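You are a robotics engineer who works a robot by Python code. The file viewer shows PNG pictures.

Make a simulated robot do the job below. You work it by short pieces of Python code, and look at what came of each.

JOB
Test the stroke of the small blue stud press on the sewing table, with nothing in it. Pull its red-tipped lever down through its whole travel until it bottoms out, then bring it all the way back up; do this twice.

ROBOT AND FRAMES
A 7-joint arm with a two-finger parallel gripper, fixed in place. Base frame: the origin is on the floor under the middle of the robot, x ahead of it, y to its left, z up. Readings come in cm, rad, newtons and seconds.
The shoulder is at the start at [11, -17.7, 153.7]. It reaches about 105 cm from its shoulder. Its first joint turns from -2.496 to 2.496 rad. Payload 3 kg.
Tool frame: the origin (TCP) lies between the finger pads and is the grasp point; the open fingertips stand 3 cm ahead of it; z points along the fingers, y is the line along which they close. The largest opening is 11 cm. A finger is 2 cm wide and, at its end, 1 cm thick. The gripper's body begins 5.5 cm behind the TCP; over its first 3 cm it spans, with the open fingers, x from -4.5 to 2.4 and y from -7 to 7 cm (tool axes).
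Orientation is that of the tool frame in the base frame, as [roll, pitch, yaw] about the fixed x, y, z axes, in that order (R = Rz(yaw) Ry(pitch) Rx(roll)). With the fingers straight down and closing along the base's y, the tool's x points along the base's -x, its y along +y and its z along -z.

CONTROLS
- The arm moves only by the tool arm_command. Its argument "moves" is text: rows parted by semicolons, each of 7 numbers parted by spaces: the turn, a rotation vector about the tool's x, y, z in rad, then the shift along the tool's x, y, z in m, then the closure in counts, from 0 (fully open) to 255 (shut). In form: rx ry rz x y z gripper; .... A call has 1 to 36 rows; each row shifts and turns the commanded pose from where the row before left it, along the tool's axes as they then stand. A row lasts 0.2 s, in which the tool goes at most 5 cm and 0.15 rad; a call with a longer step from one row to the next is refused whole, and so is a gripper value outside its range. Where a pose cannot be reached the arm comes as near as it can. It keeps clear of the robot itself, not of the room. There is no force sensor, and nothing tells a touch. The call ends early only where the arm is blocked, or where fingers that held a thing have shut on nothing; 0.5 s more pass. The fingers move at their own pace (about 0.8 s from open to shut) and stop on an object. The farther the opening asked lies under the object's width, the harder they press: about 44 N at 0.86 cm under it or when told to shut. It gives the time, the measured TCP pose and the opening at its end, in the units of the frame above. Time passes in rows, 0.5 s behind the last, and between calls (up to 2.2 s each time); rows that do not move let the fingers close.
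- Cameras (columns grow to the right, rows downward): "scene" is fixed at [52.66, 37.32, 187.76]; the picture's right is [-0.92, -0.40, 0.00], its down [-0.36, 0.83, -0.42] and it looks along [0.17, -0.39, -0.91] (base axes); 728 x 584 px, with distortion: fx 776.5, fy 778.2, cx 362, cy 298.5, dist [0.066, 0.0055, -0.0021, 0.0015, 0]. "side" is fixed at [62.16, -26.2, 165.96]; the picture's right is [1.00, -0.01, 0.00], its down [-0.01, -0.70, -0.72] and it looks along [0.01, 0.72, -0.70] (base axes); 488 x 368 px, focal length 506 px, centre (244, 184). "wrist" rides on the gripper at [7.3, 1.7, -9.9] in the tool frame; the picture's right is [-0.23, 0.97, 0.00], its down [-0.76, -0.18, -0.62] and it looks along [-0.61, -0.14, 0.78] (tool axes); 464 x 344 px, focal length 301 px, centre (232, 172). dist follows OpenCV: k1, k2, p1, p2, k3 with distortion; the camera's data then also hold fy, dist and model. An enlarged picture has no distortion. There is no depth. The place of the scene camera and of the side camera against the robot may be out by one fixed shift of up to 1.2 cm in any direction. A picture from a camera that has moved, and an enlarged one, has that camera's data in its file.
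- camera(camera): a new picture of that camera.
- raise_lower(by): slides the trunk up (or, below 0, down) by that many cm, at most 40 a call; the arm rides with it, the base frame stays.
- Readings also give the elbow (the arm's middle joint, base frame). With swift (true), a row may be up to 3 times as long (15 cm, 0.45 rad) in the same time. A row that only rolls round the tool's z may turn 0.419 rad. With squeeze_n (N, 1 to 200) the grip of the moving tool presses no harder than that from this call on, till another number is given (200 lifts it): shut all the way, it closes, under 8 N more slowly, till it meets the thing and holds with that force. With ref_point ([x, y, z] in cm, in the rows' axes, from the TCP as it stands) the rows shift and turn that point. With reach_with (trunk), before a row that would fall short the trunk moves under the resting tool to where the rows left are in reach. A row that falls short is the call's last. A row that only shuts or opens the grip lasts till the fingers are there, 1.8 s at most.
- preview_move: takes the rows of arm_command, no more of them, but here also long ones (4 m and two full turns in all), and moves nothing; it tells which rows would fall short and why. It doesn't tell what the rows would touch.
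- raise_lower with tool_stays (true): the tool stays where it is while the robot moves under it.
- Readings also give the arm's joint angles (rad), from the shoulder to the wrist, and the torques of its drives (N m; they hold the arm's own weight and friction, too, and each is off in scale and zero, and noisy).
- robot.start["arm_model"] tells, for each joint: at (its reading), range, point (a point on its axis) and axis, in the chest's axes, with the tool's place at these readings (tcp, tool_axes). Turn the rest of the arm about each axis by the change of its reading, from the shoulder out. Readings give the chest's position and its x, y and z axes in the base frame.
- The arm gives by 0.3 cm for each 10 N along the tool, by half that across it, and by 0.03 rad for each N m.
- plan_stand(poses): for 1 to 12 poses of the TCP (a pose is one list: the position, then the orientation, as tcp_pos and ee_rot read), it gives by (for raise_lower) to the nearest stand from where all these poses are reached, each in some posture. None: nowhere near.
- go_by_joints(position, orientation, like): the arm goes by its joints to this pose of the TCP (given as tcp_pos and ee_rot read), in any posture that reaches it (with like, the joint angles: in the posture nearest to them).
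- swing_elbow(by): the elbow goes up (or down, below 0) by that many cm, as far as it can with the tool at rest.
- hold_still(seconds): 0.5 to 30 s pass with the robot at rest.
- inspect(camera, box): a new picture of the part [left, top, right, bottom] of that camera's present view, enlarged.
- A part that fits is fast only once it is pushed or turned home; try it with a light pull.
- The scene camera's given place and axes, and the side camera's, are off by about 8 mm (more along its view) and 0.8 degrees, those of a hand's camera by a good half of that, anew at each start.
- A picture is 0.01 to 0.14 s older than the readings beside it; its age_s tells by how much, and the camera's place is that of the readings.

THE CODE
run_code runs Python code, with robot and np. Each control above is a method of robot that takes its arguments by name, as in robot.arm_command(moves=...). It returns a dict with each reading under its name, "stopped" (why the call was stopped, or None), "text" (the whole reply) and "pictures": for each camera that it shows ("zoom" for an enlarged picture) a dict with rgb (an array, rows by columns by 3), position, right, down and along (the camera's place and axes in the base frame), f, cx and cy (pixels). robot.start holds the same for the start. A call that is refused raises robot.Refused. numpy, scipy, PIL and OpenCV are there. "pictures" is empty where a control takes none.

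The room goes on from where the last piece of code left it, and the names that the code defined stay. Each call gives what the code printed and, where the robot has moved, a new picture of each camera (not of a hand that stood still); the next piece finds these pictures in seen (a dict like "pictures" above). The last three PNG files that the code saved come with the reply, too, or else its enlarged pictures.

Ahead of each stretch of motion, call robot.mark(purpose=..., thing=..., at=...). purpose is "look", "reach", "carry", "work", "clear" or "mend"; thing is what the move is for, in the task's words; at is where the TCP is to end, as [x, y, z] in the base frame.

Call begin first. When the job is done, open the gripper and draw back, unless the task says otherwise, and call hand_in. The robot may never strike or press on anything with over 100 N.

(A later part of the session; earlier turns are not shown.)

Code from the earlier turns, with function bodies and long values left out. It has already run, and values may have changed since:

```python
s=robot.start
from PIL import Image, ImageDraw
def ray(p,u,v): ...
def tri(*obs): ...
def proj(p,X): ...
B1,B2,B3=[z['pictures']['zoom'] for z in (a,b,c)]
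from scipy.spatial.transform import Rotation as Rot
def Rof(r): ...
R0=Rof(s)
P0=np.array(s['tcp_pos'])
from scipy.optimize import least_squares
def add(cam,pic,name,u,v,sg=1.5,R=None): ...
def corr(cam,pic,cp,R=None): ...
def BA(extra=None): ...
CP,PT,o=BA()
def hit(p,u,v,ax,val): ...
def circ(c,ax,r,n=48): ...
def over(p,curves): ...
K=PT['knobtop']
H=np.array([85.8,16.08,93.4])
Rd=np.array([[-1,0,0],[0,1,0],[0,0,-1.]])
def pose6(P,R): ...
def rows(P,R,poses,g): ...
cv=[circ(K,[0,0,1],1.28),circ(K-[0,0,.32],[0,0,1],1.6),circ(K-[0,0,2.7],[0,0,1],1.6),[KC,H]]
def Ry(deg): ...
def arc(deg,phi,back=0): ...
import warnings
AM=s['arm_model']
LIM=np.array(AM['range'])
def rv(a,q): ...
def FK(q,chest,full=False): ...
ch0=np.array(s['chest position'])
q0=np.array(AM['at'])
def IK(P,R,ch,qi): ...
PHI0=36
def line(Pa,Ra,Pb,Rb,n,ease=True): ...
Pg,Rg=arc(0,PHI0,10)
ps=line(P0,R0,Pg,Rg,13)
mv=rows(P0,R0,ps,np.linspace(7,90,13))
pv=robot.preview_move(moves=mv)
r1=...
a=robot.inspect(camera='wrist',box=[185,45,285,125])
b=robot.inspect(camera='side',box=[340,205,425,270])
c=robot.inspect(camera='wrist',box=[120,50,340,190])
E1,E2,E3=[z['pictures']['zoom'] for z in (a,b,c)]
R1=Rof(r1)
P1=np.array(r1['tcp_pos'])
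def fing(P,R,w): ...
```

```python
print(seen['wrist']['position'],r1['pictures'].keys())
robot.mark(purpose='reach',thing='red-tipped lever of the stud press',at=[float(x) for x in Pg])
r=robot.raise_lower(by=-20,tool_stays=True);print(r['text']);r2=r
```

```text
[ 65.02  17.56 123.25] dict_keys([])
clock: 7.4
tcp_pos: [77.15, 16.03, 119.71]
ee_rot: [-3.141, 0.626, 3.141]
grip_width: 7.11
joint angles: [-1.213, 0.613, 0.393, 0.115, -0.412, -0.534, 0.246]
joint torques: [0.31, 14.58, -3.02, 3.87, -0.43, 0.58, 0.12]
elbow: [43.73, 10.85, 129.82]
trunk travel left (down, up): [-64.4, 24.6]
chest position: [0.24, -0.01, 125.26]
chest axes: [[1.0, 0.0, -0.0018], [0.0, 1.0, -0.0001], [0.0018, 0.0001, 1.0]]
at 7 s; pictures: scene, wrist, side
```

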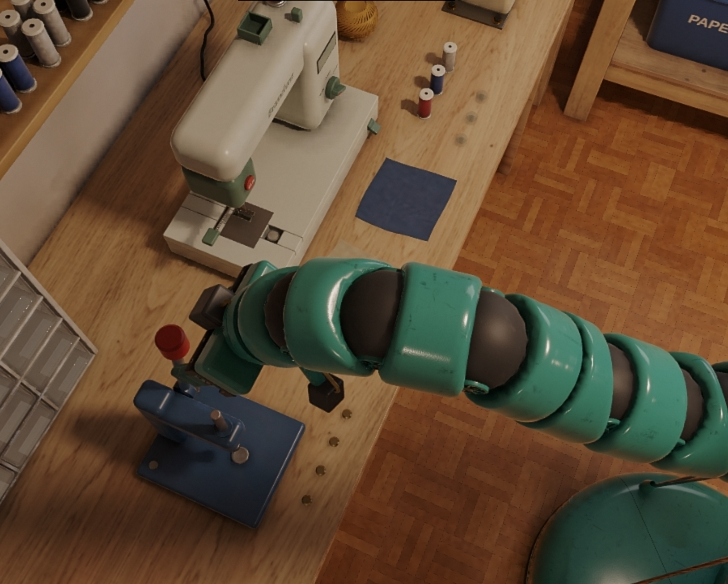

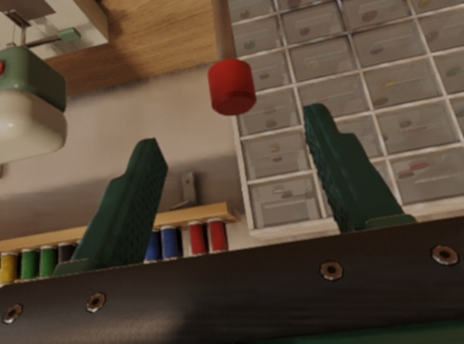

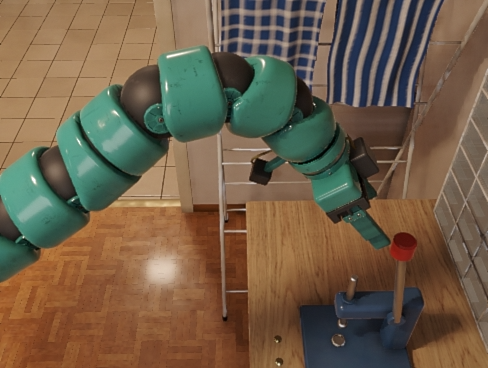

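```python
a=robot.inspect(camera='wrist',box=[185,45,285,125]);b=robot.inspect(camera='side',box=[340,205,425,270])
F1,F2=[z['pictures']['zoom'] for z in (a,b)]
R2=Rof(r2);P2=np.array(r2['tcp_pos'])
print(F1['position'],P2+R2@[7.3,1.7,-9.9],Pg+Rg@[7.3,1.7,-9.9])
over(corr('wrist',F1,CP,R2),cv).save('o1.png')
over(corr('side',F2,CP),fing(Pg,Rg,7.11)).save('o2.png')
print(robot.preview_move(moves=rows(Pg,Rg,[arc(d,min(PHI0+d,100),.5) for d in range(0,96,5)],90))['text'])
```

```text
[ 65.09  17.71 123.32] [ 65.43535913  17.74281    123.45479255] [ 65.35724942  17.78       123.45860585]
every row is in reach
at 7 s; pictures: scene, wrist, side, o1.png, o2.png
```

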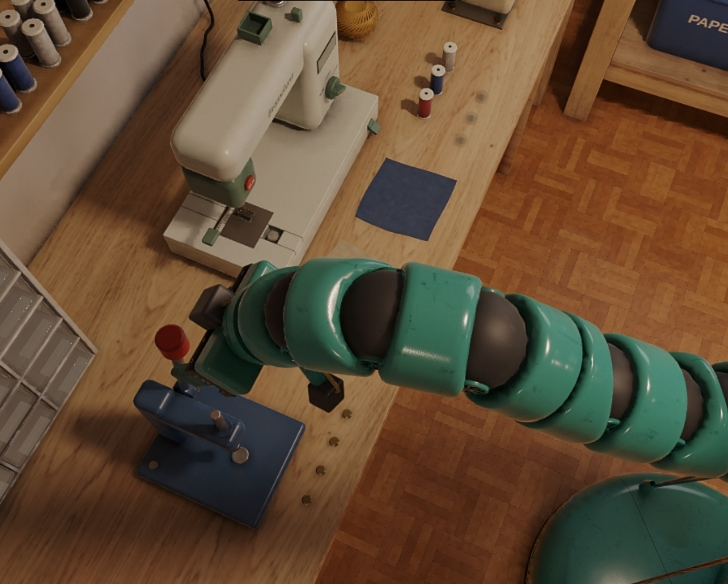

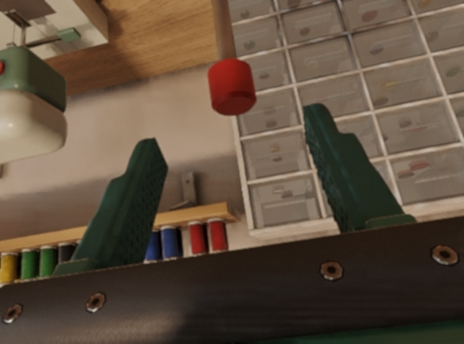

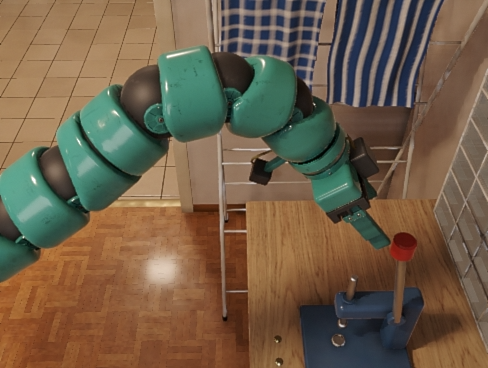

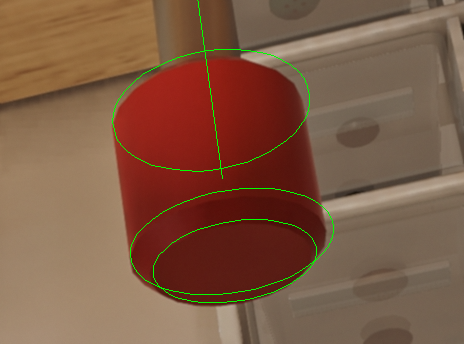

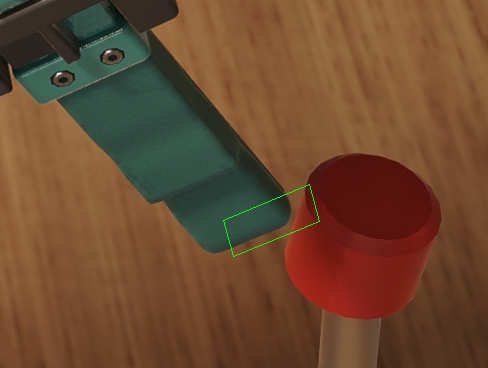

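```python
OFF=np.array([0.4,0.03,0.1]);BACK=0.4
def A(d,phi=None,back=None):
    p,R=arc(d,PHI0+d if phi is None else phi,BACK if back is None else back);return p+OFF,R
cur=(Pg,Rg);LOG=[]
def go(ps,g,**k):
    global cur,r
    r=robot.arm_command(moves=rows(*cur,ps,g),**k);cur=ps[-1];LOG.append((cur,r))
    print(r['text']);print('cmd',cur[0].round(2),'err',(np.array(r['tcp_pos'])-cur[0]).round(2),'rot',Rot.from_matrix(Rof(r)@cur[1].T).as_rotvec().round(4),'stopped',r['stopped'])
    return r
robot.mark(purpose='reach',thing='red-tipped lever of the stud press',at=[float(x) for x in A(0)[0]])
ps=line(*cur,*A(0),6)+[A(0)]
go(ps,[90]*6+[255],squeeze_n=25)
a=robot.inspect(camera='wrist',box=[150,90,320,240]);b=robot.inspect(camera='side',box=[365,215,450,280])
G1,G2=[z['pictures']['zoom'] for z in (a,b)]
print(G1['position'],cur[0]+cur[1]@[7.3,1.7,-9.9])
over(corr('wrist',G1,CP,cur[1]),cv).save('o1.png')
over(corr('side',G2,CP),fing(cur[0]-OFF,cur[1],3.1)+cv).save('o2.png')
```

```text
clock: 11.0
tcp_pos: [83.11, 16.03, 111.92]
ee_rot: [3.14, 0.629, 3.137]
grip_width: 3.18
joint angles: [-0.84, 0.574, 0.197, 0.087, -0.309, -0.492, 0.372]
joint torques: [-0.61, 20.67, -3.79, 4.85, -0.13, 1.79, 0.08]
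elbow: [49.29, 8.62, 125.04]
joints allow a turn about the tool's z of: [2.618, -3.665]
trunk travel left (down, up): [-64.4, 24.6]
chest position: [0.32, 0.01, 124.27]
chest axes: [[1.0, -0.0001, -0.0022], [0.0001, 1.0, 0.0002], [0.0022, -0.0002, 1.0]]
cmd [ 83.12  16.11 112.07] err [-0.01 -0.08 -0.15] rot [ 0.0013 -0.0007 -0.0037] stopped None
[ 71.18  17.64 115.55] [ 71.39998784  17.81       115.7920427 ]
at 11 s; pictures: scene, wrist, side, o1.png, o2.png
```

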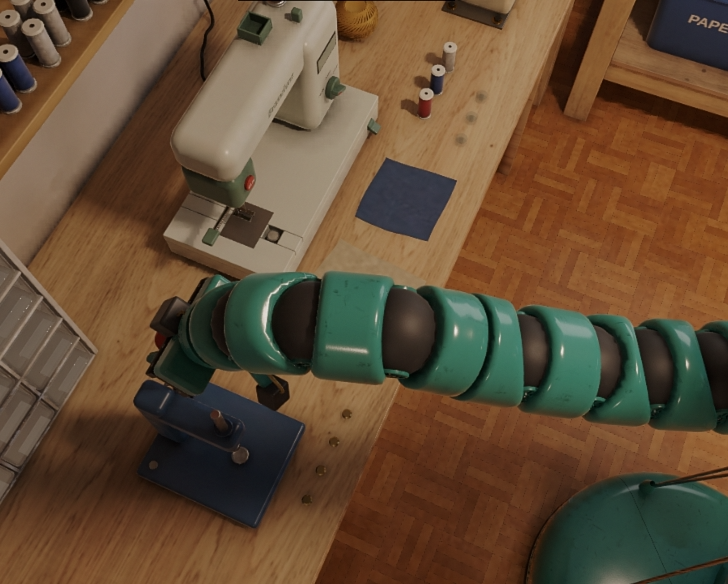

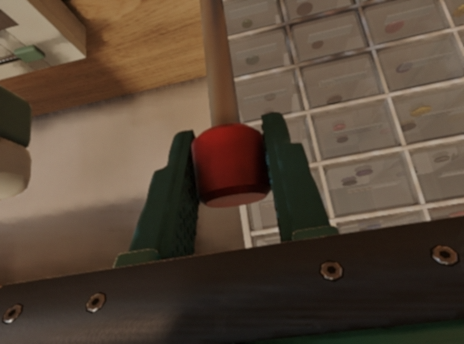

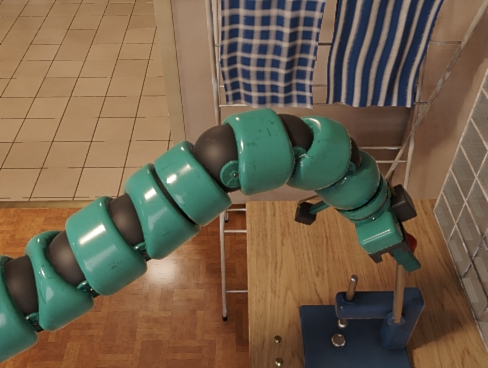

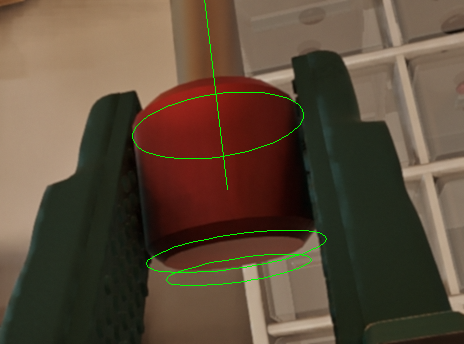

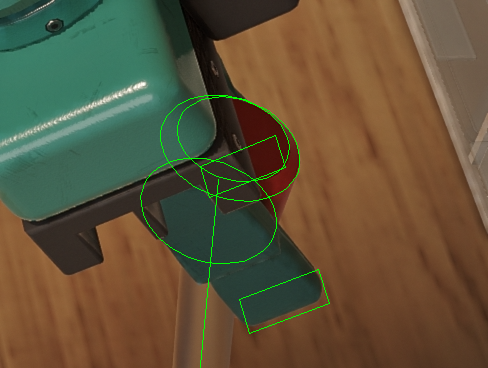

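```python
def ease(a,b,n,k=0.6):
    t=np.arange(1,n+1)/n;return a+(b-a)*((1-k)*t+k*(3*t*t-2*t**3))
robot.mark(purpose='work',thing='red-tipped lever of the stud press',at=[float(x) for x in A(36)[0]])
go([A(d) for d in ease(0,36,9)],255)
def look():
    a=robot.inspect(camera='wrist',box=[150,90,320,240]);b=robot.inspect(camera='side',box=[300,260,420,360]);c=robot.inspect(camera='side',box=[315,300,375,352])
    return [z['pictures']['zoom'] for z in (a,b,c)]
L36=look();print(L36[0]['position'],cur[0]+cur[1]@[7.3,1.7,-9.9])
```

```text
clock: 13.3
tcp_pos: [72.69, 15.95, 106.96]
ee_rot: [3.132, 1.266, 3.132]
grip_width: 3.18
joint angles: [-0.988, 0.23, 0.293, 0.431, -0.36, -0.501, 0.667]
joint torques: [-2.36, -0.5, -2.04, -7.6, 0.5, -5.11, -0.01]
elbow: [39.54, 3.05, 99.99]
joints allow a turn about the tool's z of: [2.618, -3.84]
trunk travel left (down, up): [-64.3, 24.7]
chest position: [0.12, -0.02, 125.04]
chest axes: [[1.0, -0.0001, -0.0012], [0.0001, 1.0, 0.0004], [0.0012, -0.0004, 1.0]]
cmd [ 72.79  16.11 106.72] err [-0.1  -0.16  0.24] rot [ 0.0029 -0.0094 -0.0005] stopped None
[ 60.71  17.68 102.82] [ 61.1236047  17.81      102.8354125]
at 13 s; pictures: scene, wrist, side, 071_zoom.png, 072_zoom.png, 073_zoom.png
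```

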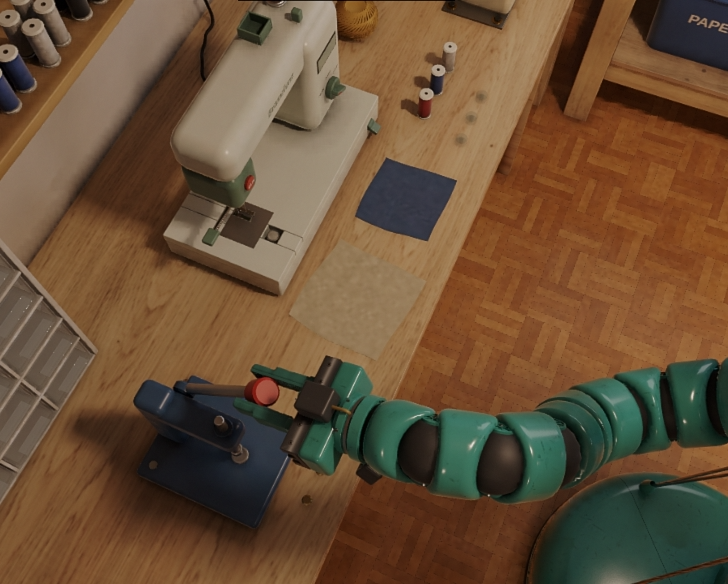

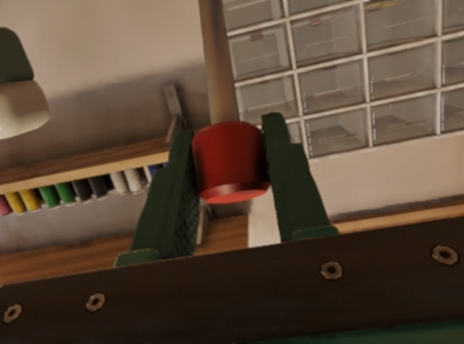

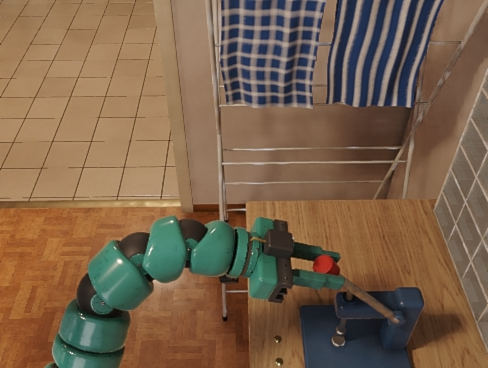

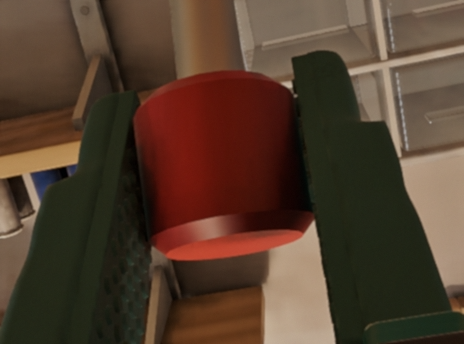

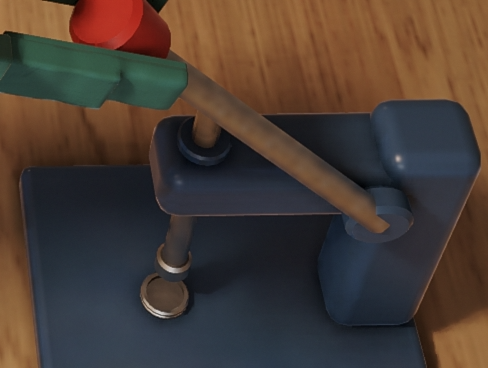

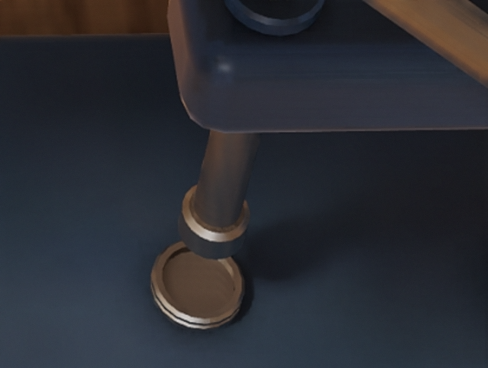

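```python
cB2=corr('side',B2,CP);c2=corr('side',L36[2],CP);c1=corr('side',L36[1],CP)
print('punch bottom',hit(cB2,290,222,1,18.97-.8),hit(c2,212,259,1,18.97-.8))
print('punch ring front',hit(cB2,292,212,1,18.97-.85),hit(c2,214,241,1,18.97-.85))
print('die',hit(c2,198,279,1,18.97))
a=robot.inspect(camera='scene',box=[160,350,310,480]);S36=a['pictures']['zoom']
def kcv(d):
    Q=Ry(d);return [[H+Q@(np.array(X)-H) for X in c] for c in cv]
over(corr('scene',S36,CP),kcv(36)).save('o1.png')
a=robot.inspect(camera='side',box=[295,240,420,340]);over(corr('side',a['pictures']['zoom'],CP),kcv(36)).save('o2.png')
for z in (100.48,99,98.5,98,97.5): print(z,proj(corr('scene',S36,CP),[78.51,19,z]))
```

```text
punch bottom [78.38921856 18.17       86.4236339 ] [78.41950639 18.17       83.8559397 ]
punch ring front [78.34343991 18.12       87.40029775] [78.33439162 18.12       84.83192704]
die [78.50163662 18.97       81.38773842]
100.48 [274.47630471 288.72469999]
99 [284.32484927 305.2035563 ]
98.5 [287.58739373 310.66253564]
98 [290.8180695  316.06819141]
97.5 [294.01734125 321.42130111]
at 13 s; pictures: o1.png, o2.png
```

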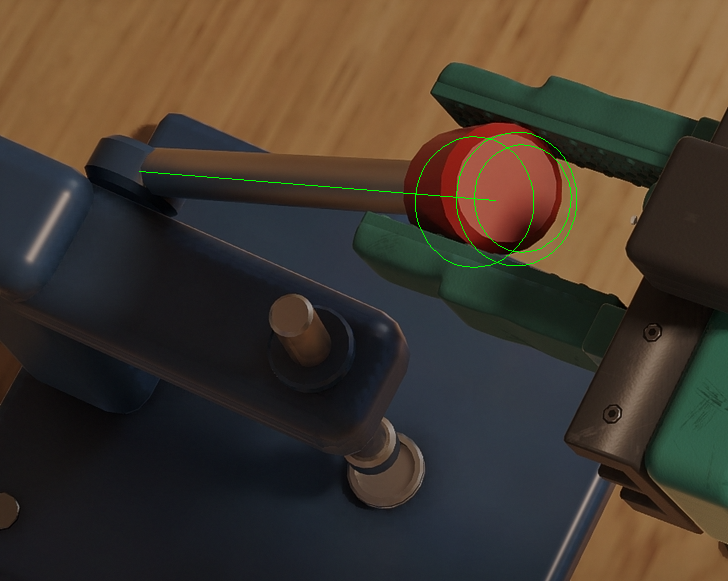

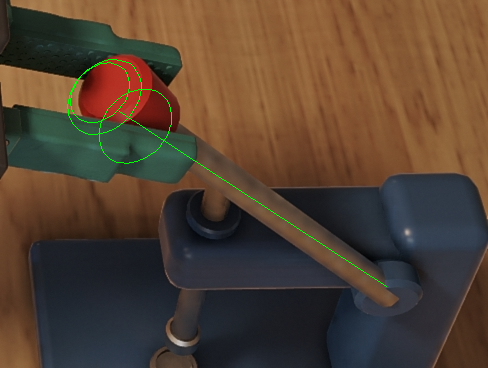

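```python
NH=np.array([1,3,2,4,1,3,1.])
def Jac(q,ch):
    p,R=FK(q,ch);J=np.zeros((6,7))
    for i in range(7):
        dq=q.copy();dq[i]+=1e-5;p2,R2_=FK(dq,ch)
        J[:3,i]=(p2-p)/1e-5/100;J[3:,i]=Rot.from_matrix(R2_@R.T).as_rotvec()/1e-5
    return J
def Gb(q,ch):
    P=FK(q,ch,True);G=np.zeros((7,len(P)))
    for i in range(7):
        dq=q.copy();dq[i]+=1e-5;G[i]=(FK(dq,ch,True)-P)[:,2]/1e-5/100*9.81
    G/=NH[:,None]
    return np.c_[G[:,1:10].sum(1),G[:,10:14].sum(1)*0.2+G[:,14]*.8+G[:,15]*.2]
free=[s,r1,r2,LOG[0][1]]
Am=np.vstack([Gb(np.array(x['joint angles']),np.array(x['chest position'])) for x in free]);bm=np.concatenate([x['joint torques'] for x in free])
MS=np.linalg.lstsq(Am,bm,rcond=None)[0];print(MS);print((bm-Am@MS).reshape(-1,7).round(2))
def force(x):
    q=np.array(x['joint angles']);ch=np.array(x['chest position']);t=np.array(x['joint torques'])-Gb(q,ch)@MS
    J=Jac(q,ch)[:3].T/NH[:,None];W=1/np.array([1.5,3,2,1,.5,.7,.3])
    F=np.linalg.lstsq(J*W[:,None],t*W,rcond=None)[0]
    return F.round(1),(t-J@F).round(1),FK(q,ch)[0].round(2)
for x in free+[r]: print(force(x),x['tcp_pos'])
D36=a['pictures']['zoom']
kt=tri((corr('scene',S36,CP),511,188),(corr('side',D36,CP),109,86));print(kt,H+Ry(36)@(K-H),np.linalg.norm((kt[0]-H)[[0,2]]),np.linalg.norm(K-H))
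def ang(X,ref): 
    f=lambda v:np.degrees(np.arctan2(-v[0],v[2]));return f(X-H)-f(ref-H)
print(ang(kt[0],K))
b=robot.inspect(camera='side',box=[300,245,355,290]);c=robot.inspect(camera='scene',box=[230,360,300,420]);Kb,Kc=b['pictures']['zoom'],c['pictures']['zoom']
```

```text
[0.77734294 0.58006915]
[[-0.3   0.09 -0.36 -0.94 -0.09 -0.46  0.04]
 [-0.64 -1.18  0.09 -0.97 -0.26 -0.01  0.  ]
 [ 0.31 -1.25 -0.97 -0.19 -0.27 -0.14  0.12]
 [-0.61  1.93 -3.13  0.51  0.11  1.09  0.08]]
(array([-1.1, -1.7, -0.8]), array([-0.3,  1. , -0.3, -0.2, -0.1,  0.1,  0. ]), array([ 47.94,  41.28, 122.47])) [47.98, 41.3, 122.44]
(array([-0.1, -0.3, -1.5]), array([-0.8, -0.5, -0.1, -0.3, -0.3,  0.3,  0. ]), array([ 76.84,  15.86, 119.59])) [77.05, 15.87, 119.46]
(array([-0.4, -0.6, -0.4]), array([ 0.1, -1.1, -1.3, -0. , -0.1,  0. ,  0.1]), array([ 76.84,  15.86, 119.86])) [77.15, 16.03, 119.71]
(array([3.5, 2.8, 1.2]), array([ 0.2,  0.7, -2.2, -0.4, -0.3,  0.1,  0.1]), array([ 82.99,  15.93, 112.14])) [83.11, 16.03, 111.92]
(array([-12.7,  -9.8, -23.3]), array([-4.1,  2. , -1.2, -2.6, -1.2,  0.5, -0. ]), array([ 72.41,  15.97, 106.88])) [72.69, 15.95, 106.96]
(array([ 72.17,  16.06, 108.14]), [0.01, 0.01]) [ 71.88586238  16.07391663 107.72215779] 20.075968220735948 19.968161319782272
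34.58727550283753
at 13 s; pictures: 077_zoom.png, 078_zoom.png
```

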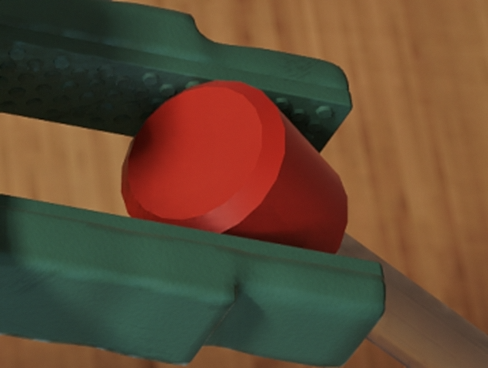

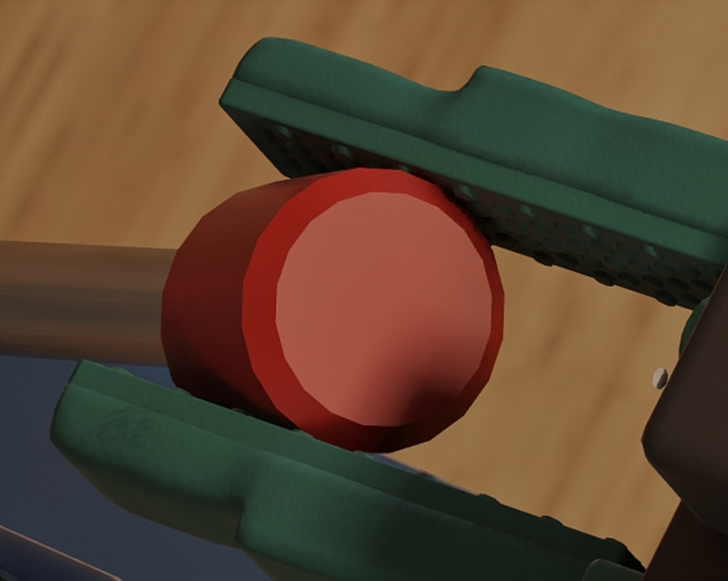

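```python
robot.mark(purpose='work',thing='red-tipped lever of the stud press',at=[float(x) for x in A(38.5)[0]])
go([A(d) for d in (36.8,37.7,38.5)],255,squeeze_n=38)
print(force(r))
import cv2
RB=[315,300,375,352]
def pics():
    a=robot.inspect(camera='wrist',box=[150,90,320,240]);b=robot.inspect(camera='scene',box=[170,360,320,480]);c=robot.inspect(camera='side',box=RB)
    return [z['pictures']['zoom'] for z in (a,b,c)]
L38=pics()
def lever_angle(p):
    im=p['rgb'].astype(float);m=(im[...,0]>2.6*im[...,1])&(im[...,0]>40)&(im[...,0]>2.6*im[...,2])
    m=cv2.morphologyEx(m.astype(np.uint8),cv2.MORPH_OPEN,np.ones((3,3)));ys,xs=np.nonzero(m)
    hull=cv2.convexHull(np.c_[xs,ys]);M=np.zeros(m.shape,np.uint8);cv2.fillConvexPoly(M,hull,1)
    pc=corr('scene',p,CP);base=np.vstack([circ(K,[0,0,1],1.28,24),circ(K-[0,0,.32],[0,0,1],1.6,24),circ(K-[0,0,2.7],[0,0,1],1.6,24),circ(K-[0,0,3.05],[0,0,1],1.28,24)]);best=[]
    for d in np.arange(-4,100,.1):
        X=H+(base-H)@Ry(d).T-pc['position'];z=X@pc['along'];uv=np.c_[pc['cx']+pc['f']*(X@pc['right'])/z,pc['cy']+pc['f']*(X@pc['down'])/z]
        N=np.zeros(m.shape,np.uint8);cv2.fillConvexPoly(N,cv2.convexHull(uv.round().astype(np.int32)),1)
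        best.append(((N&M).sum()/max(1,(N|M).sum()),d))
    return max(best)
print(lever_angle(S36),lever_angle(L38[1]))
```

```text
clock: 14.1
tcp_pos: [72.07, 16.0, 106.53]
ee_rot: [3.131, 1.302, 3.128]
grip_width: 3.16
joint angles: [-0.997, 0.216, 0.297, 0.435, -0.391, -0.489, 0.702]
joint torques: [-0.44, 0.13, -1.88, -5.42, 0.34, -4.33, -0.03]
elbow: [38.65, 2.6, 99.05]
joints allow a turn about the tool's z of: [2.618, -4.014]
trunk travel left (down, up): [-64.3, 24.7]
chest position: [0.12, -0.02, 125.02]
chest axes: [[1.0, 0.0001, -0.0011], [-0.0001, 1.0, 0.0004], [0.0011, -0.0004, 1.0]]
cmd [ 72.23  16.11 106.12] err [-0.16 -0.11  0.41] rot [ 0.0028 -0.0017 -0.0034] stopped None
(array([-11.5,  -9.7, -19.8]), array([-2.5,  0.7, -1.9, -1.7, -0.9,  0.4, -0. ]), array([ 71.93,  15.91, 106.39]))
(np.float64(0.8595449500554939), np.float64(34.500000000000036)) (np.float64(0.8749292052104966), np.float64(36.60000000000004))
at 14 s; pictures: scene, wrist, side, 080_zoom.png, 081_zoom.png, 082_zoom.png
```

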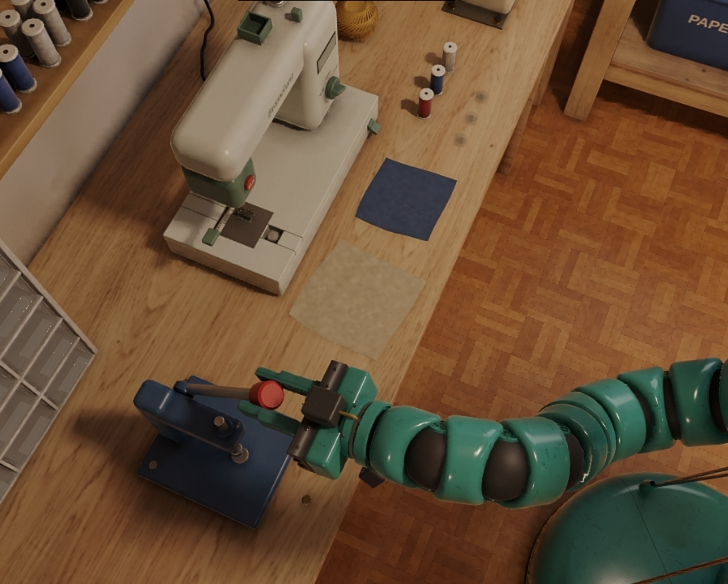

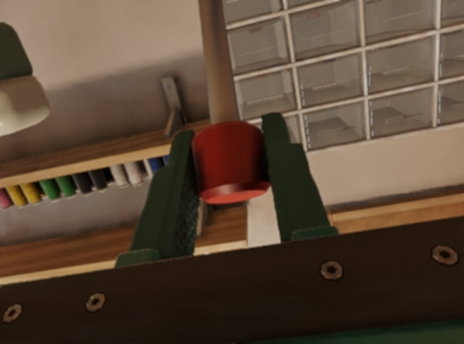

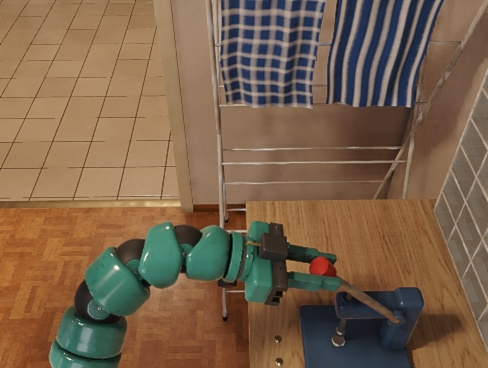

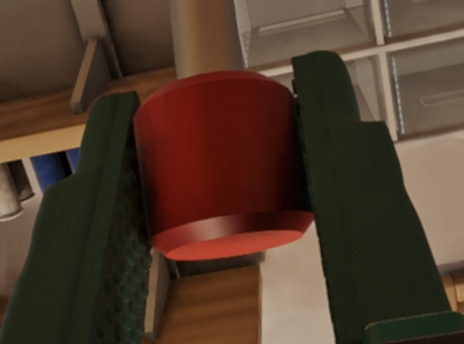

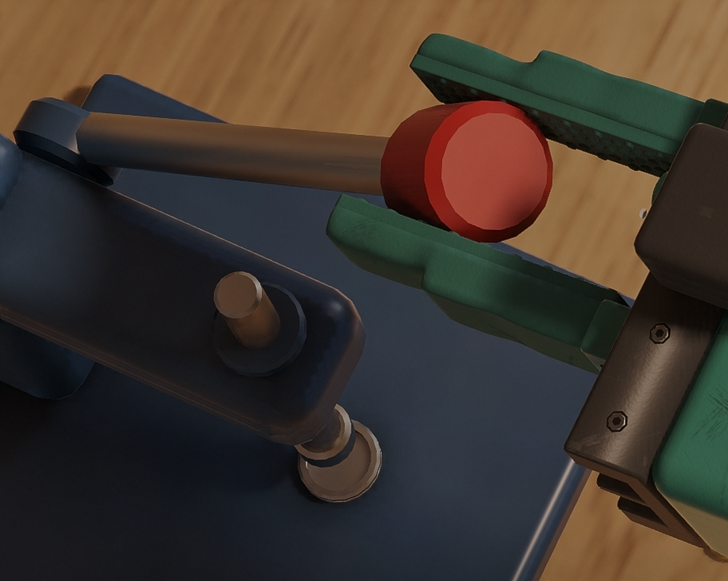

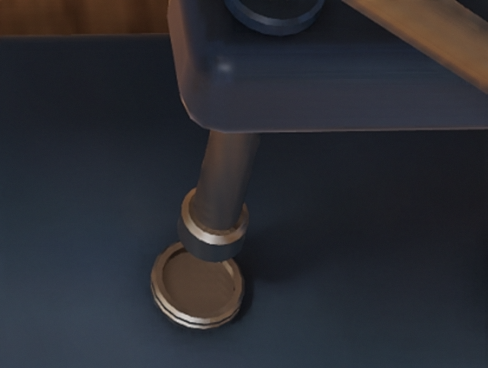

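```python
robot.mark(purpose='work',thing='red-tipped lever of the stud press',at=[float(x) for x in A(53)[0]])
go([A(d) for d in ease(38.5,53,6)],255,squeeze_n=32)
print(force(r));L53=pics();print(lever_angle(L53[1]))
```

```text
clock: 15.8
tcp_pos: [69.42, 15.95, 102.72]
ee_rot: [2.632, 1.565, 2.627]
grip_width: 3.18
joint angles: [-1.087, 0.145, 0.314, 0.421, -0.691, -0.408, 1.012]
joint torques: [-0.05, -8.67, -5.15, -11.93, 1.95, -4.87, 0.03]
elbow: [34.97, 0.14, 92.81]
joints allow a turn about the tool's z of: [2.269, -4.189]
trunk travel left (down, up): [-64.3, 24.7]
chest position: [0.09, -0.07, 124.99]
chest axes: [[1.0, 0.0, 0.0], [0.0, 1.0, 0.0008], [0.0, -0.0008, 1.0]]
cmd [ 69.52  16.11 102.22] err [-0.1  -0.16  0.5 ] rot [ 0.0028 -0.0124 -0.005 ] stopped None
(array([-11.3, -13.5, -29.4]), array([-4.1, -0.4, -2. , -4.3, -1.7,  1.1,  0. ]), array([ 69.21,  16.03, 102.86]))
(np.float64(0.879196871423121), np.float64(50.50000000000005))
at 16 s; pictures: scene, wrist, side, 085_zoom.png, 086_zoom.png, 087_zoom.png
```

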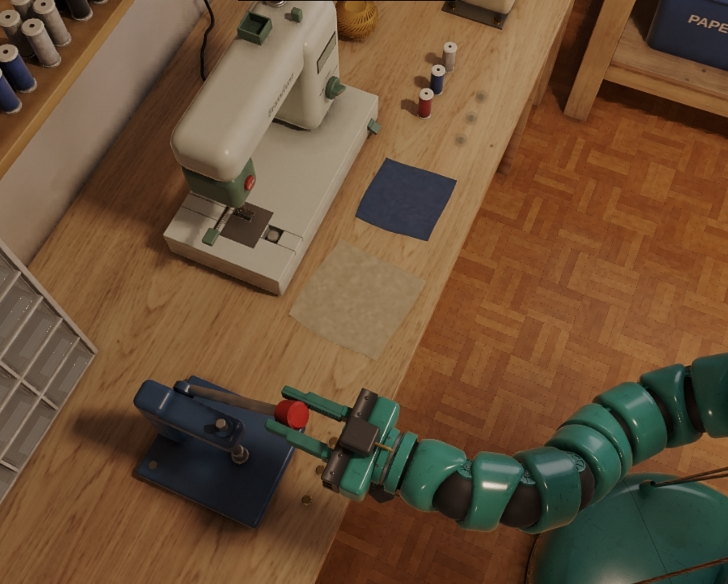

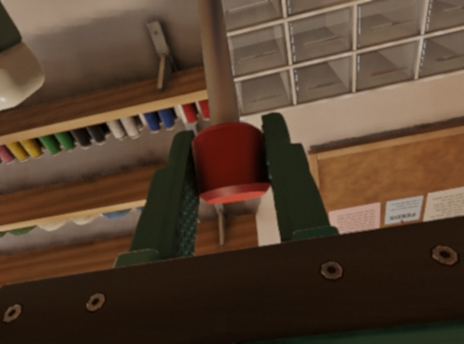

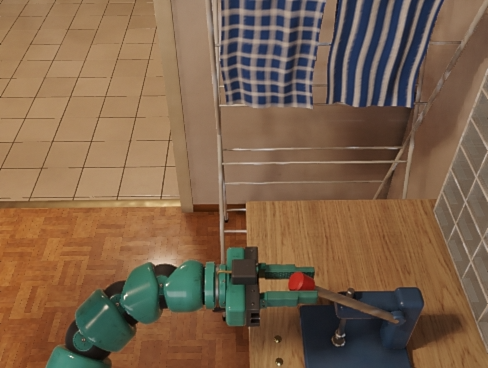

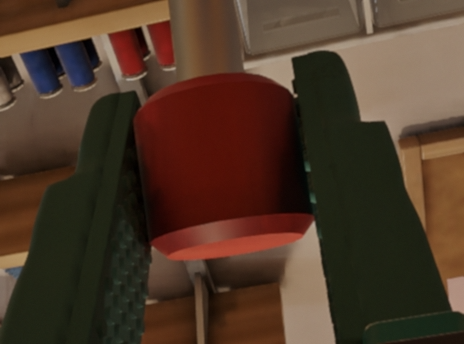

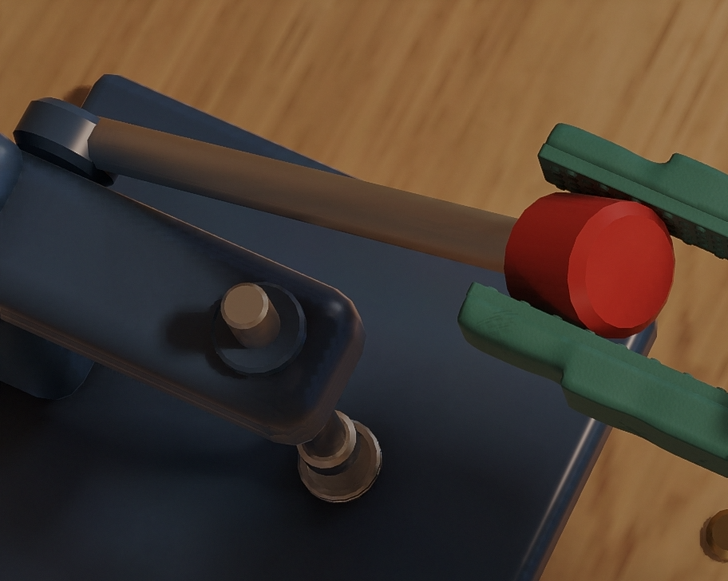

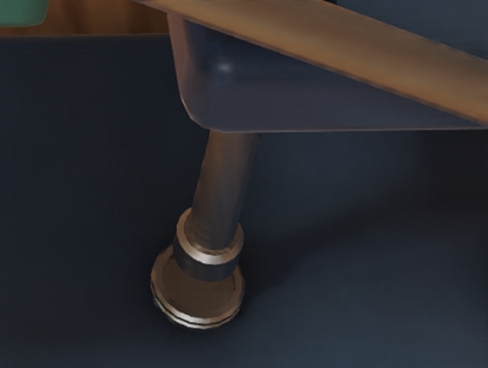

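```python
def ftan(x,d):
    F=force(x)[0];a=np.radians(d+8.85);return float(F@[-np.cos(a),0,-np.sin(a)])
def pics():
    a=robot.inspect(camera='wrist',box=[150,90,320,240]);b=robot.inspect(camera='scene',box=[195,370,345,490]);c=robot.inspect(camera='side',box=RB)
    return [z['pictures']['zoom'] for z in (a,b,c)]
robot.mark(purpose='work',thing='red-tipped lever of the stud press',at=[float(x) for x in A(64)[0]])
dc=53;last=50.5;LL={}
for nd in (57,60.5,64):
    go([A(d) for d in np.linspace(dc,nd,3)[1:]],255);step=nd-dc;dc=nd
    LL[nd]=pics();q,la=lever_angle(LL[nd][1]);f=ftan(r,la);print('>>>',nd,q,la,f)
    if la-last<0.65*step or f>48 or r['stopped']: break
    last=la
```

```text
clock: 16.5
tcp_pos: [68.72, 15.99, 101.49]
ee_rot: [0.07, 1.504, 0.066]
grip_width: 3.18
joint angles: [-1.121, 0.129, 0.318, 0.407, -0.803, -0.391, 1.131]
joint torques: [-1.25, -9.81, -5.26, -12.18, 2.38, -3.39, 0.0]
elbow: [34.52, -0.33, 91.29]
joints allow a turn about the tool's z of: [2.094, -4.363]
trunk travel left (down, up): [-64.3, 24.7]
chest position: [0.09, -0.09, 124.99]
chest axes: [[1.0, -0.0001, 0.0], [0.0001, 1.0, 0.001], [0.0, -0.001, 1.0]]
cmd [ 68.95  16.11 101.04] err [-0.23 -0.12  0.45] rot [ 0.0046 -0.0143 -0.0039] stopped None
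>>> 57 0.8863416052733618 54.50000000000005 30.539085338587004
clock: 17.3
tcp_pos: [68.19, 16.0, 100.48]
ee_rot: [0.044, 1.446, 0.039]
grip_width: 3.18
joint angles: [-1.15, 0.12, 0.321, 0.391, -0.902, -0.379, 1.239]
joint torques: [-0.67, -9.13, -6.76, -12.34, 2.49, -1.63, 0.17]
elbow: [33.74, -0.98, 90.2]
joints allow a turn about the tool's z of: [1.92, -4.538]
trunk travel left (down, up): [-64.3, 24.7]
chest position: [0.06, -0.09, 124.99]
chest axes: [[1.0, -0.0001, 0.0002], [0.0001, 1.0, 0.0009], [-0.0002, -0.0009, 1.0]]
cmd [68.52 16.11 99.97] err [-0.33 -0.11  0.51] rot [ 0.0054 -0.0112 -0.0047] stopped None
>>> 60.5 0.880583898842943 57.60000000000005 27.470571358542102
clock: 18.0
tcp_pos: [67.82, 16.05, 99.35]
ee_rot: [0.023, 1.384, 0.018]
grip_width: 3.18
joint angles: [-1.187, 0.112, 0.326, 0.372, -1.012, -0.368, 1.368]
joint torques: [1.13, -9.01, -6.38, -14.56, 2.84, -1.34, 0.01]
elbow: [32.98, -1.64, 89.0]
joints allow a turn about the tool's z of: [1.745, -4.538]
trunk travel left (down, up): [-64.3, 24.7]
chest position: [0.03, -0.08, 125.02]
chest axes: [[1.0, 0.0, 0.0005], [0.0, 1.0, 0.001], [-0.0005, -0.001, 1.0]]
cmd [68.16 16.11 98.88] err [-0.34 -0.06  0.47] rot [ 0.0042 -0.0122 -0.0046] stopped None
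>>> 64 0.8673429190466811 61.300000000000054 27.96660545705037
at 18 s; pictures: scene, wrist, side, 098_zoom.png, 099_zoom.png, 100_zoom.png
```

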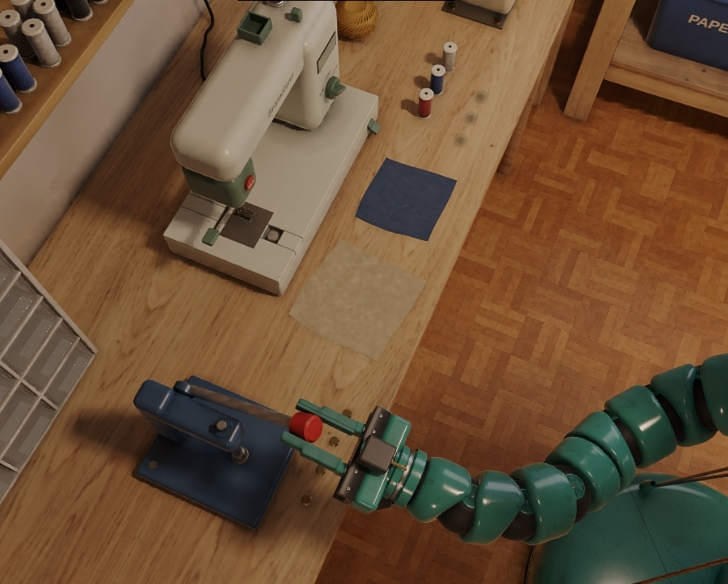

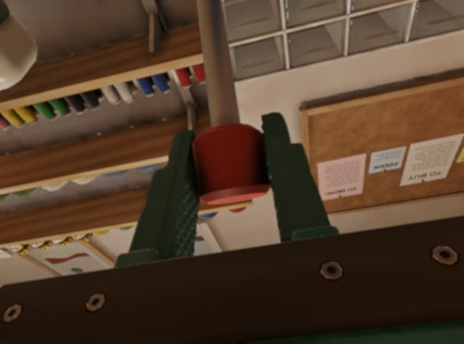

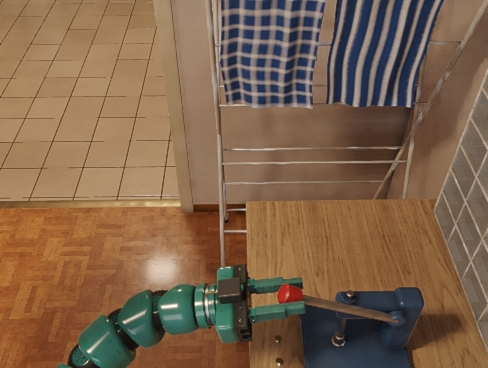

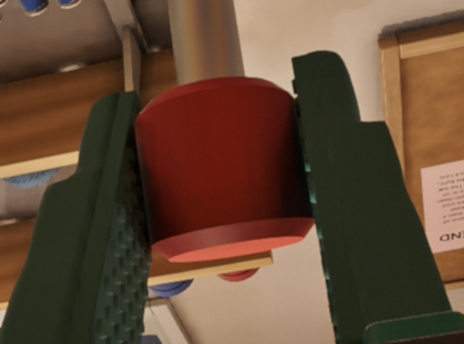

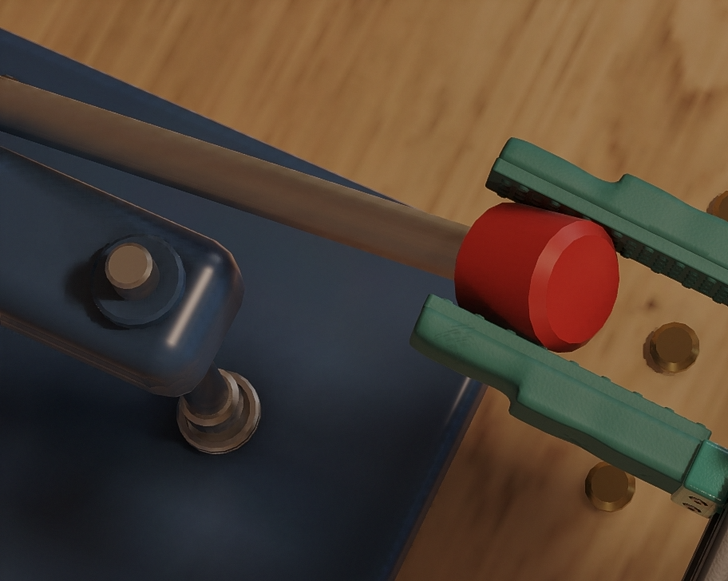

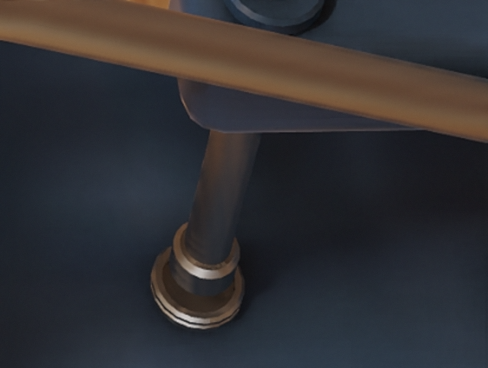

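```python
robot.mark(purpose='work',thing='red-tipped lever of the stud press',at=[float(x) for x in A(71)[0]])
last=61.3
for nd in (67.5,70.5,73):
    go([A(d) for d in np.linspace(dc,nd,3)[1:]],255);step=nd-dc;dc=nd
    LL[nd]=pics();q,la=lever_angle(LL[nd][1]);f=ftan(r,la);print('>>>',nd,q,la,f)
    if la-last<0.6*step or f>45 or r['stopped']: break
    last=la
```

```text
clock: 18.9
tcp_pos: [67.43, 15.99, 98.26]
ee_rot: [0.007, 1.324, 0.006]
grip_width: 3.18
joint angles: [-1.232, 0.105, 0.335, 0.347, -1.122, -0.365, 1.506]
joint torques: [0.35, -9.84, -6.81, -12.56, 2.67, 0.41, 0.0]
elbow: [33.03, -1.86, 88.13]
joints allow a turn about the tool's z of: [1.571, -4.712]
trunk travel left (down, up): [-64.3, 24.7]
chest position: [0.03, -0.07, 125.02]
chest axes: [[1.0, 0.0, 0.0005], [0.0, 1.0, 0.0009], [-0.0005, -0.0009, 1.0]]
cmd [67.86 16.11 97.77] err [-0.43 -0.12  0.49] rot [ 0.0017 -0.0112 -0.0008] stopped None
>>> 67.5 0.8557563087949829 65.10000000000007 27.890736896625487
clock: 19.5
tcp_pos: [67.23, 16.05, 97.36]
ee_rot: [0.006, 1.265, 0.003]
grip_width: 3.18
joint angles: [-1.278, 0.103, 0.344, 0.321, -1.218, -0.365, 1.632]
joint torques: [1.76, -9.37, -6.94, -14.92, 3.27, 2.86, 0.08]
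elbow: [32.4, -1.61, 87.78]
joints allow a turn about the tool's z of: [1.396, -4.887]
trunk travel left (down, up): [-64.3, 24.7]
chest position: [-0.14, -0.12, 125.11]
chest axes: [[1.0, -0.0002, 0.0009], [0.0002, 1.0, 0.0011], [-0.0009, -0.0011, 1.0]]
cmd [67.67 16.11 96.8 ] err [-0.44 -0.06  0.56] rot [ 0.0018 -0.0178 -0.0027] stopped None
>>> 70.5 0.8430664258478828 67.60000000000007 26.426172206681265
clock: 20.3
tcp_pos: [67.02, 16.05, 96.58]
ee_rot: [0.018, 1.225, 0.016]
grip_width: 3.18
joint angles: [-1.318, 0.103, 0.349, 0.298, -1.295, -0.37, 1.742]
joint torques: [1.3, -9.45, -7.56, -14.57, 3.45, 5.19, 0.13]
elbow: [32.39, -1.73, 86.95]
joints allow a turn about the tool's z of: [1.222, -4.887]
trunk travel left (down, up): [-64.3, 24.7]
chest position: [-0.15, -0.12, 125.11]
chest axes: [[1.0, -0.0001, 0.001], [0.0001, 1.0, 0.001], [-0.001, -0.001, 1.0]]
cmd [67.54 16.11 95.99] err [-0.52 -0.06  0.59] rot [ 0.0061 -0.0141 -0.001 ] stopped None
>>> 73 0.829225084780078 70.20000000000006 26.80087394904346
at 20 s; pictures: scene, wrist, side, 111_zoom.png, 112_zoom.png, 113_zoom.png
```

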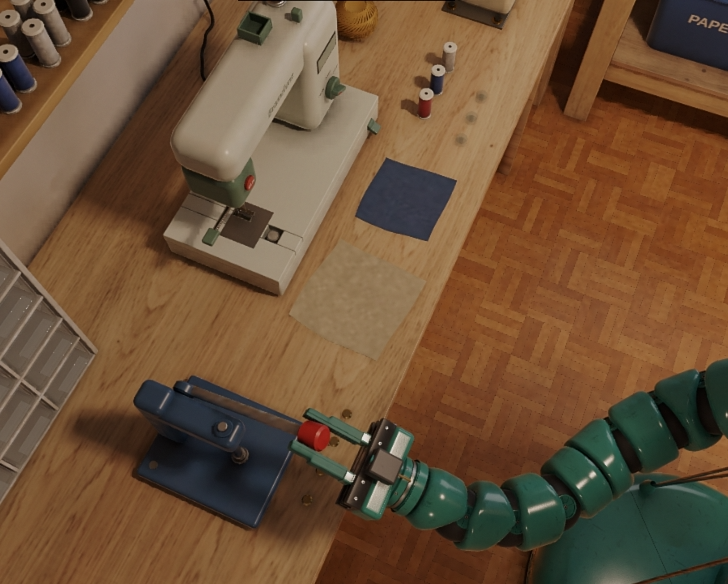

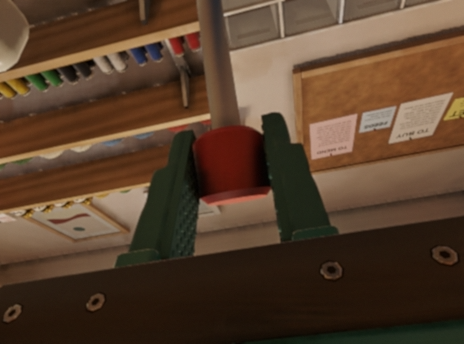

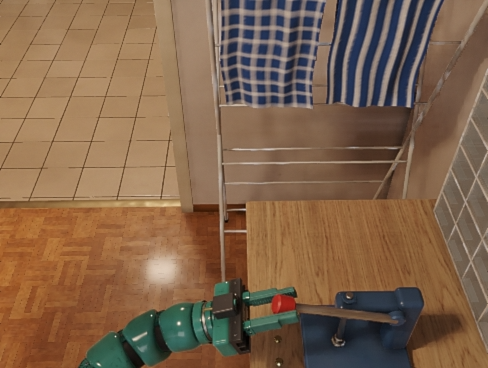

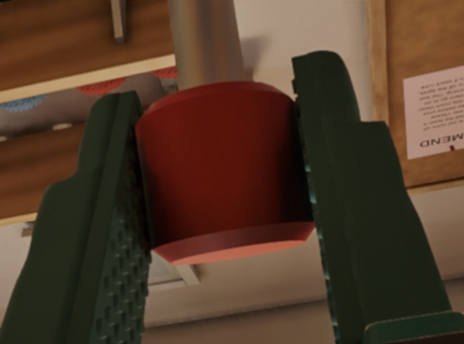

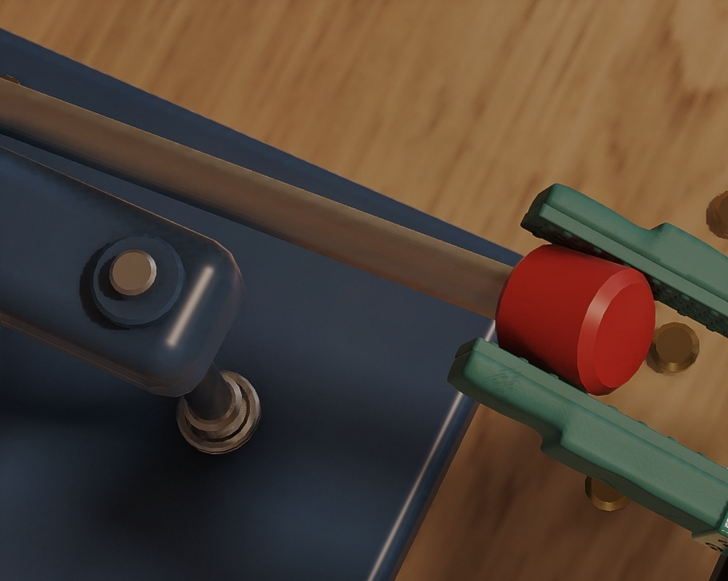

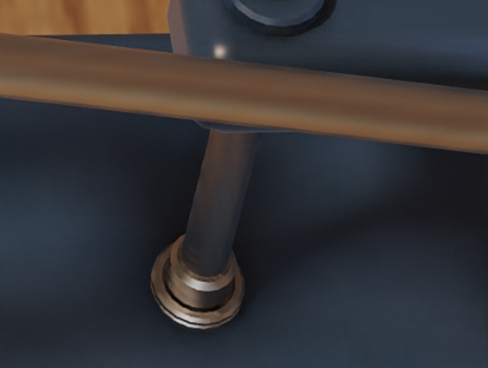

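```python
for c,x in LOG: print(force(x)[0],(np.array(x['tcp_pos'])-c[0]).round(2),(force(x)[2]-c[0]).round(2))
def ramtop(p,ref=None):
    ref=LL[73][1] if ref is None else ref
    g=lambda p:cv2.cvtColor(p['rgb'],cv2.COLOR_RGB2LAB)[...,2].astype(float)
    im=p['rgb'].astype(float)[180:310,70:175];m=(im[...,0]>1.25*im[...,2])&(im[...,0]>25)
    n,lab,st,ce=cv2.connectedComponentsWithStats(m.astype(np.uint8));i=1+np.argmax(st[1:,4]);ys,xs=np.nonzero(lab==i)
    t=np.sort(xs*.51+ys*.86);return t[:300].mean()
for k in LL: print(k,round(ramtop(LL[k][1]),2))
def camclear(P,R):
    pts=[P+R@np.array(v) for v in ([7.3,1.7,-9.9],[9,1.7,-8.5],[11.3,1.7,-11.4],[9,1.7,-14])]
    return [p[[0,2]].round(1).tolist() for p in pts]
for d,phi in((73,109),(76,112),(79,112),(82,110)): print(d,phi,camclear(*A(d,phi)))
a=robot.inspect(camera='side',box=[325,328,355,352])
im=Image.fromarray(s['pictures']['side']['rgb']).crop((70,0,150,50)).resize((640,400),Image.BICUBIC);d=ImageDraw.Draw(im)
for v in ([7.3,1.7,-9.9],[9,1.7,-8.5],[11.3,1.7,-11.4],[9,1.7,-14]):
    u=(proj(corr('side',s['pictures']['side'],CP),P0+R0@np.array(v))-[70,0])*8;d.ellipse([u[0]-3,u[1]-3,u[0]+3,u[1]+3],fill='lime')
im.save('o1.png');Image.fromarray(a['pictures']['zoom']['rgb']).save('o2.png')
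```

```text
[3.5 2.8 1.2] [-0.01 -0.08 -0.15] [-0.13 -0.18  0.07]
[-12.7  -9.8 -23.3] [-0.1  -0.16  0.24] [-0.38 -0.14  0.16]
[-11.5  -9.7 -19.8] [-0.16 -0.11  0.41] [-0.3  -0.2   0.27]
[-11.3 -13.5 -29.4] [-0.1  -0.16  0.5 ] [-0.31 -0.08  0.64]
[-10.3 -10.9 -29. ] [-0.23 -0.12  0.45] [-0.41 -0.2   0.43]
[ -5.2  -7.1 -27.7] [-0.33 -0.11  0.51] [-0.35 -0.28  0.49]
[ -1.2  -7.9 -29.3] [-0.34 -0.06  0.47] [-0.51 -0.05  0.72]
[ -3.9  -5.5 -27.9] [-0.43 -0.12  0.49] [-0.5  -0.23  0.52]
[  9.2   1.2 -29.4] [-0.44 -0.06  0.56] [-0.66 -0.21  0.71]
[ 15.    7.4 -30.2] [-0.52 -0.06  0.59] [-0.76 -0.21  0.74]
57 80.66
60.5 83.9
64 87.27
67.5 90.83
70.5 93.28
73 95.56
73 109 [[60.6, 85.9], [62.4, 84.7], [60.4, 81.6], [57.2, 82.9]]
76 112 [[61.0, 84.5], [62.9, 83.5], [61.1, 80.3], [57.8, 81.4]]
79 112 [[60.9, 83.6], [62.9, 82.5], [61.0, 79.3], [57.8, 80.5]]
82 110 [[60.6, 82.8], [62.4, 81.7], [60.5, 78.6], [57.3, 79.8]]
at 20 s; pictures: o1.png, o2.png
```

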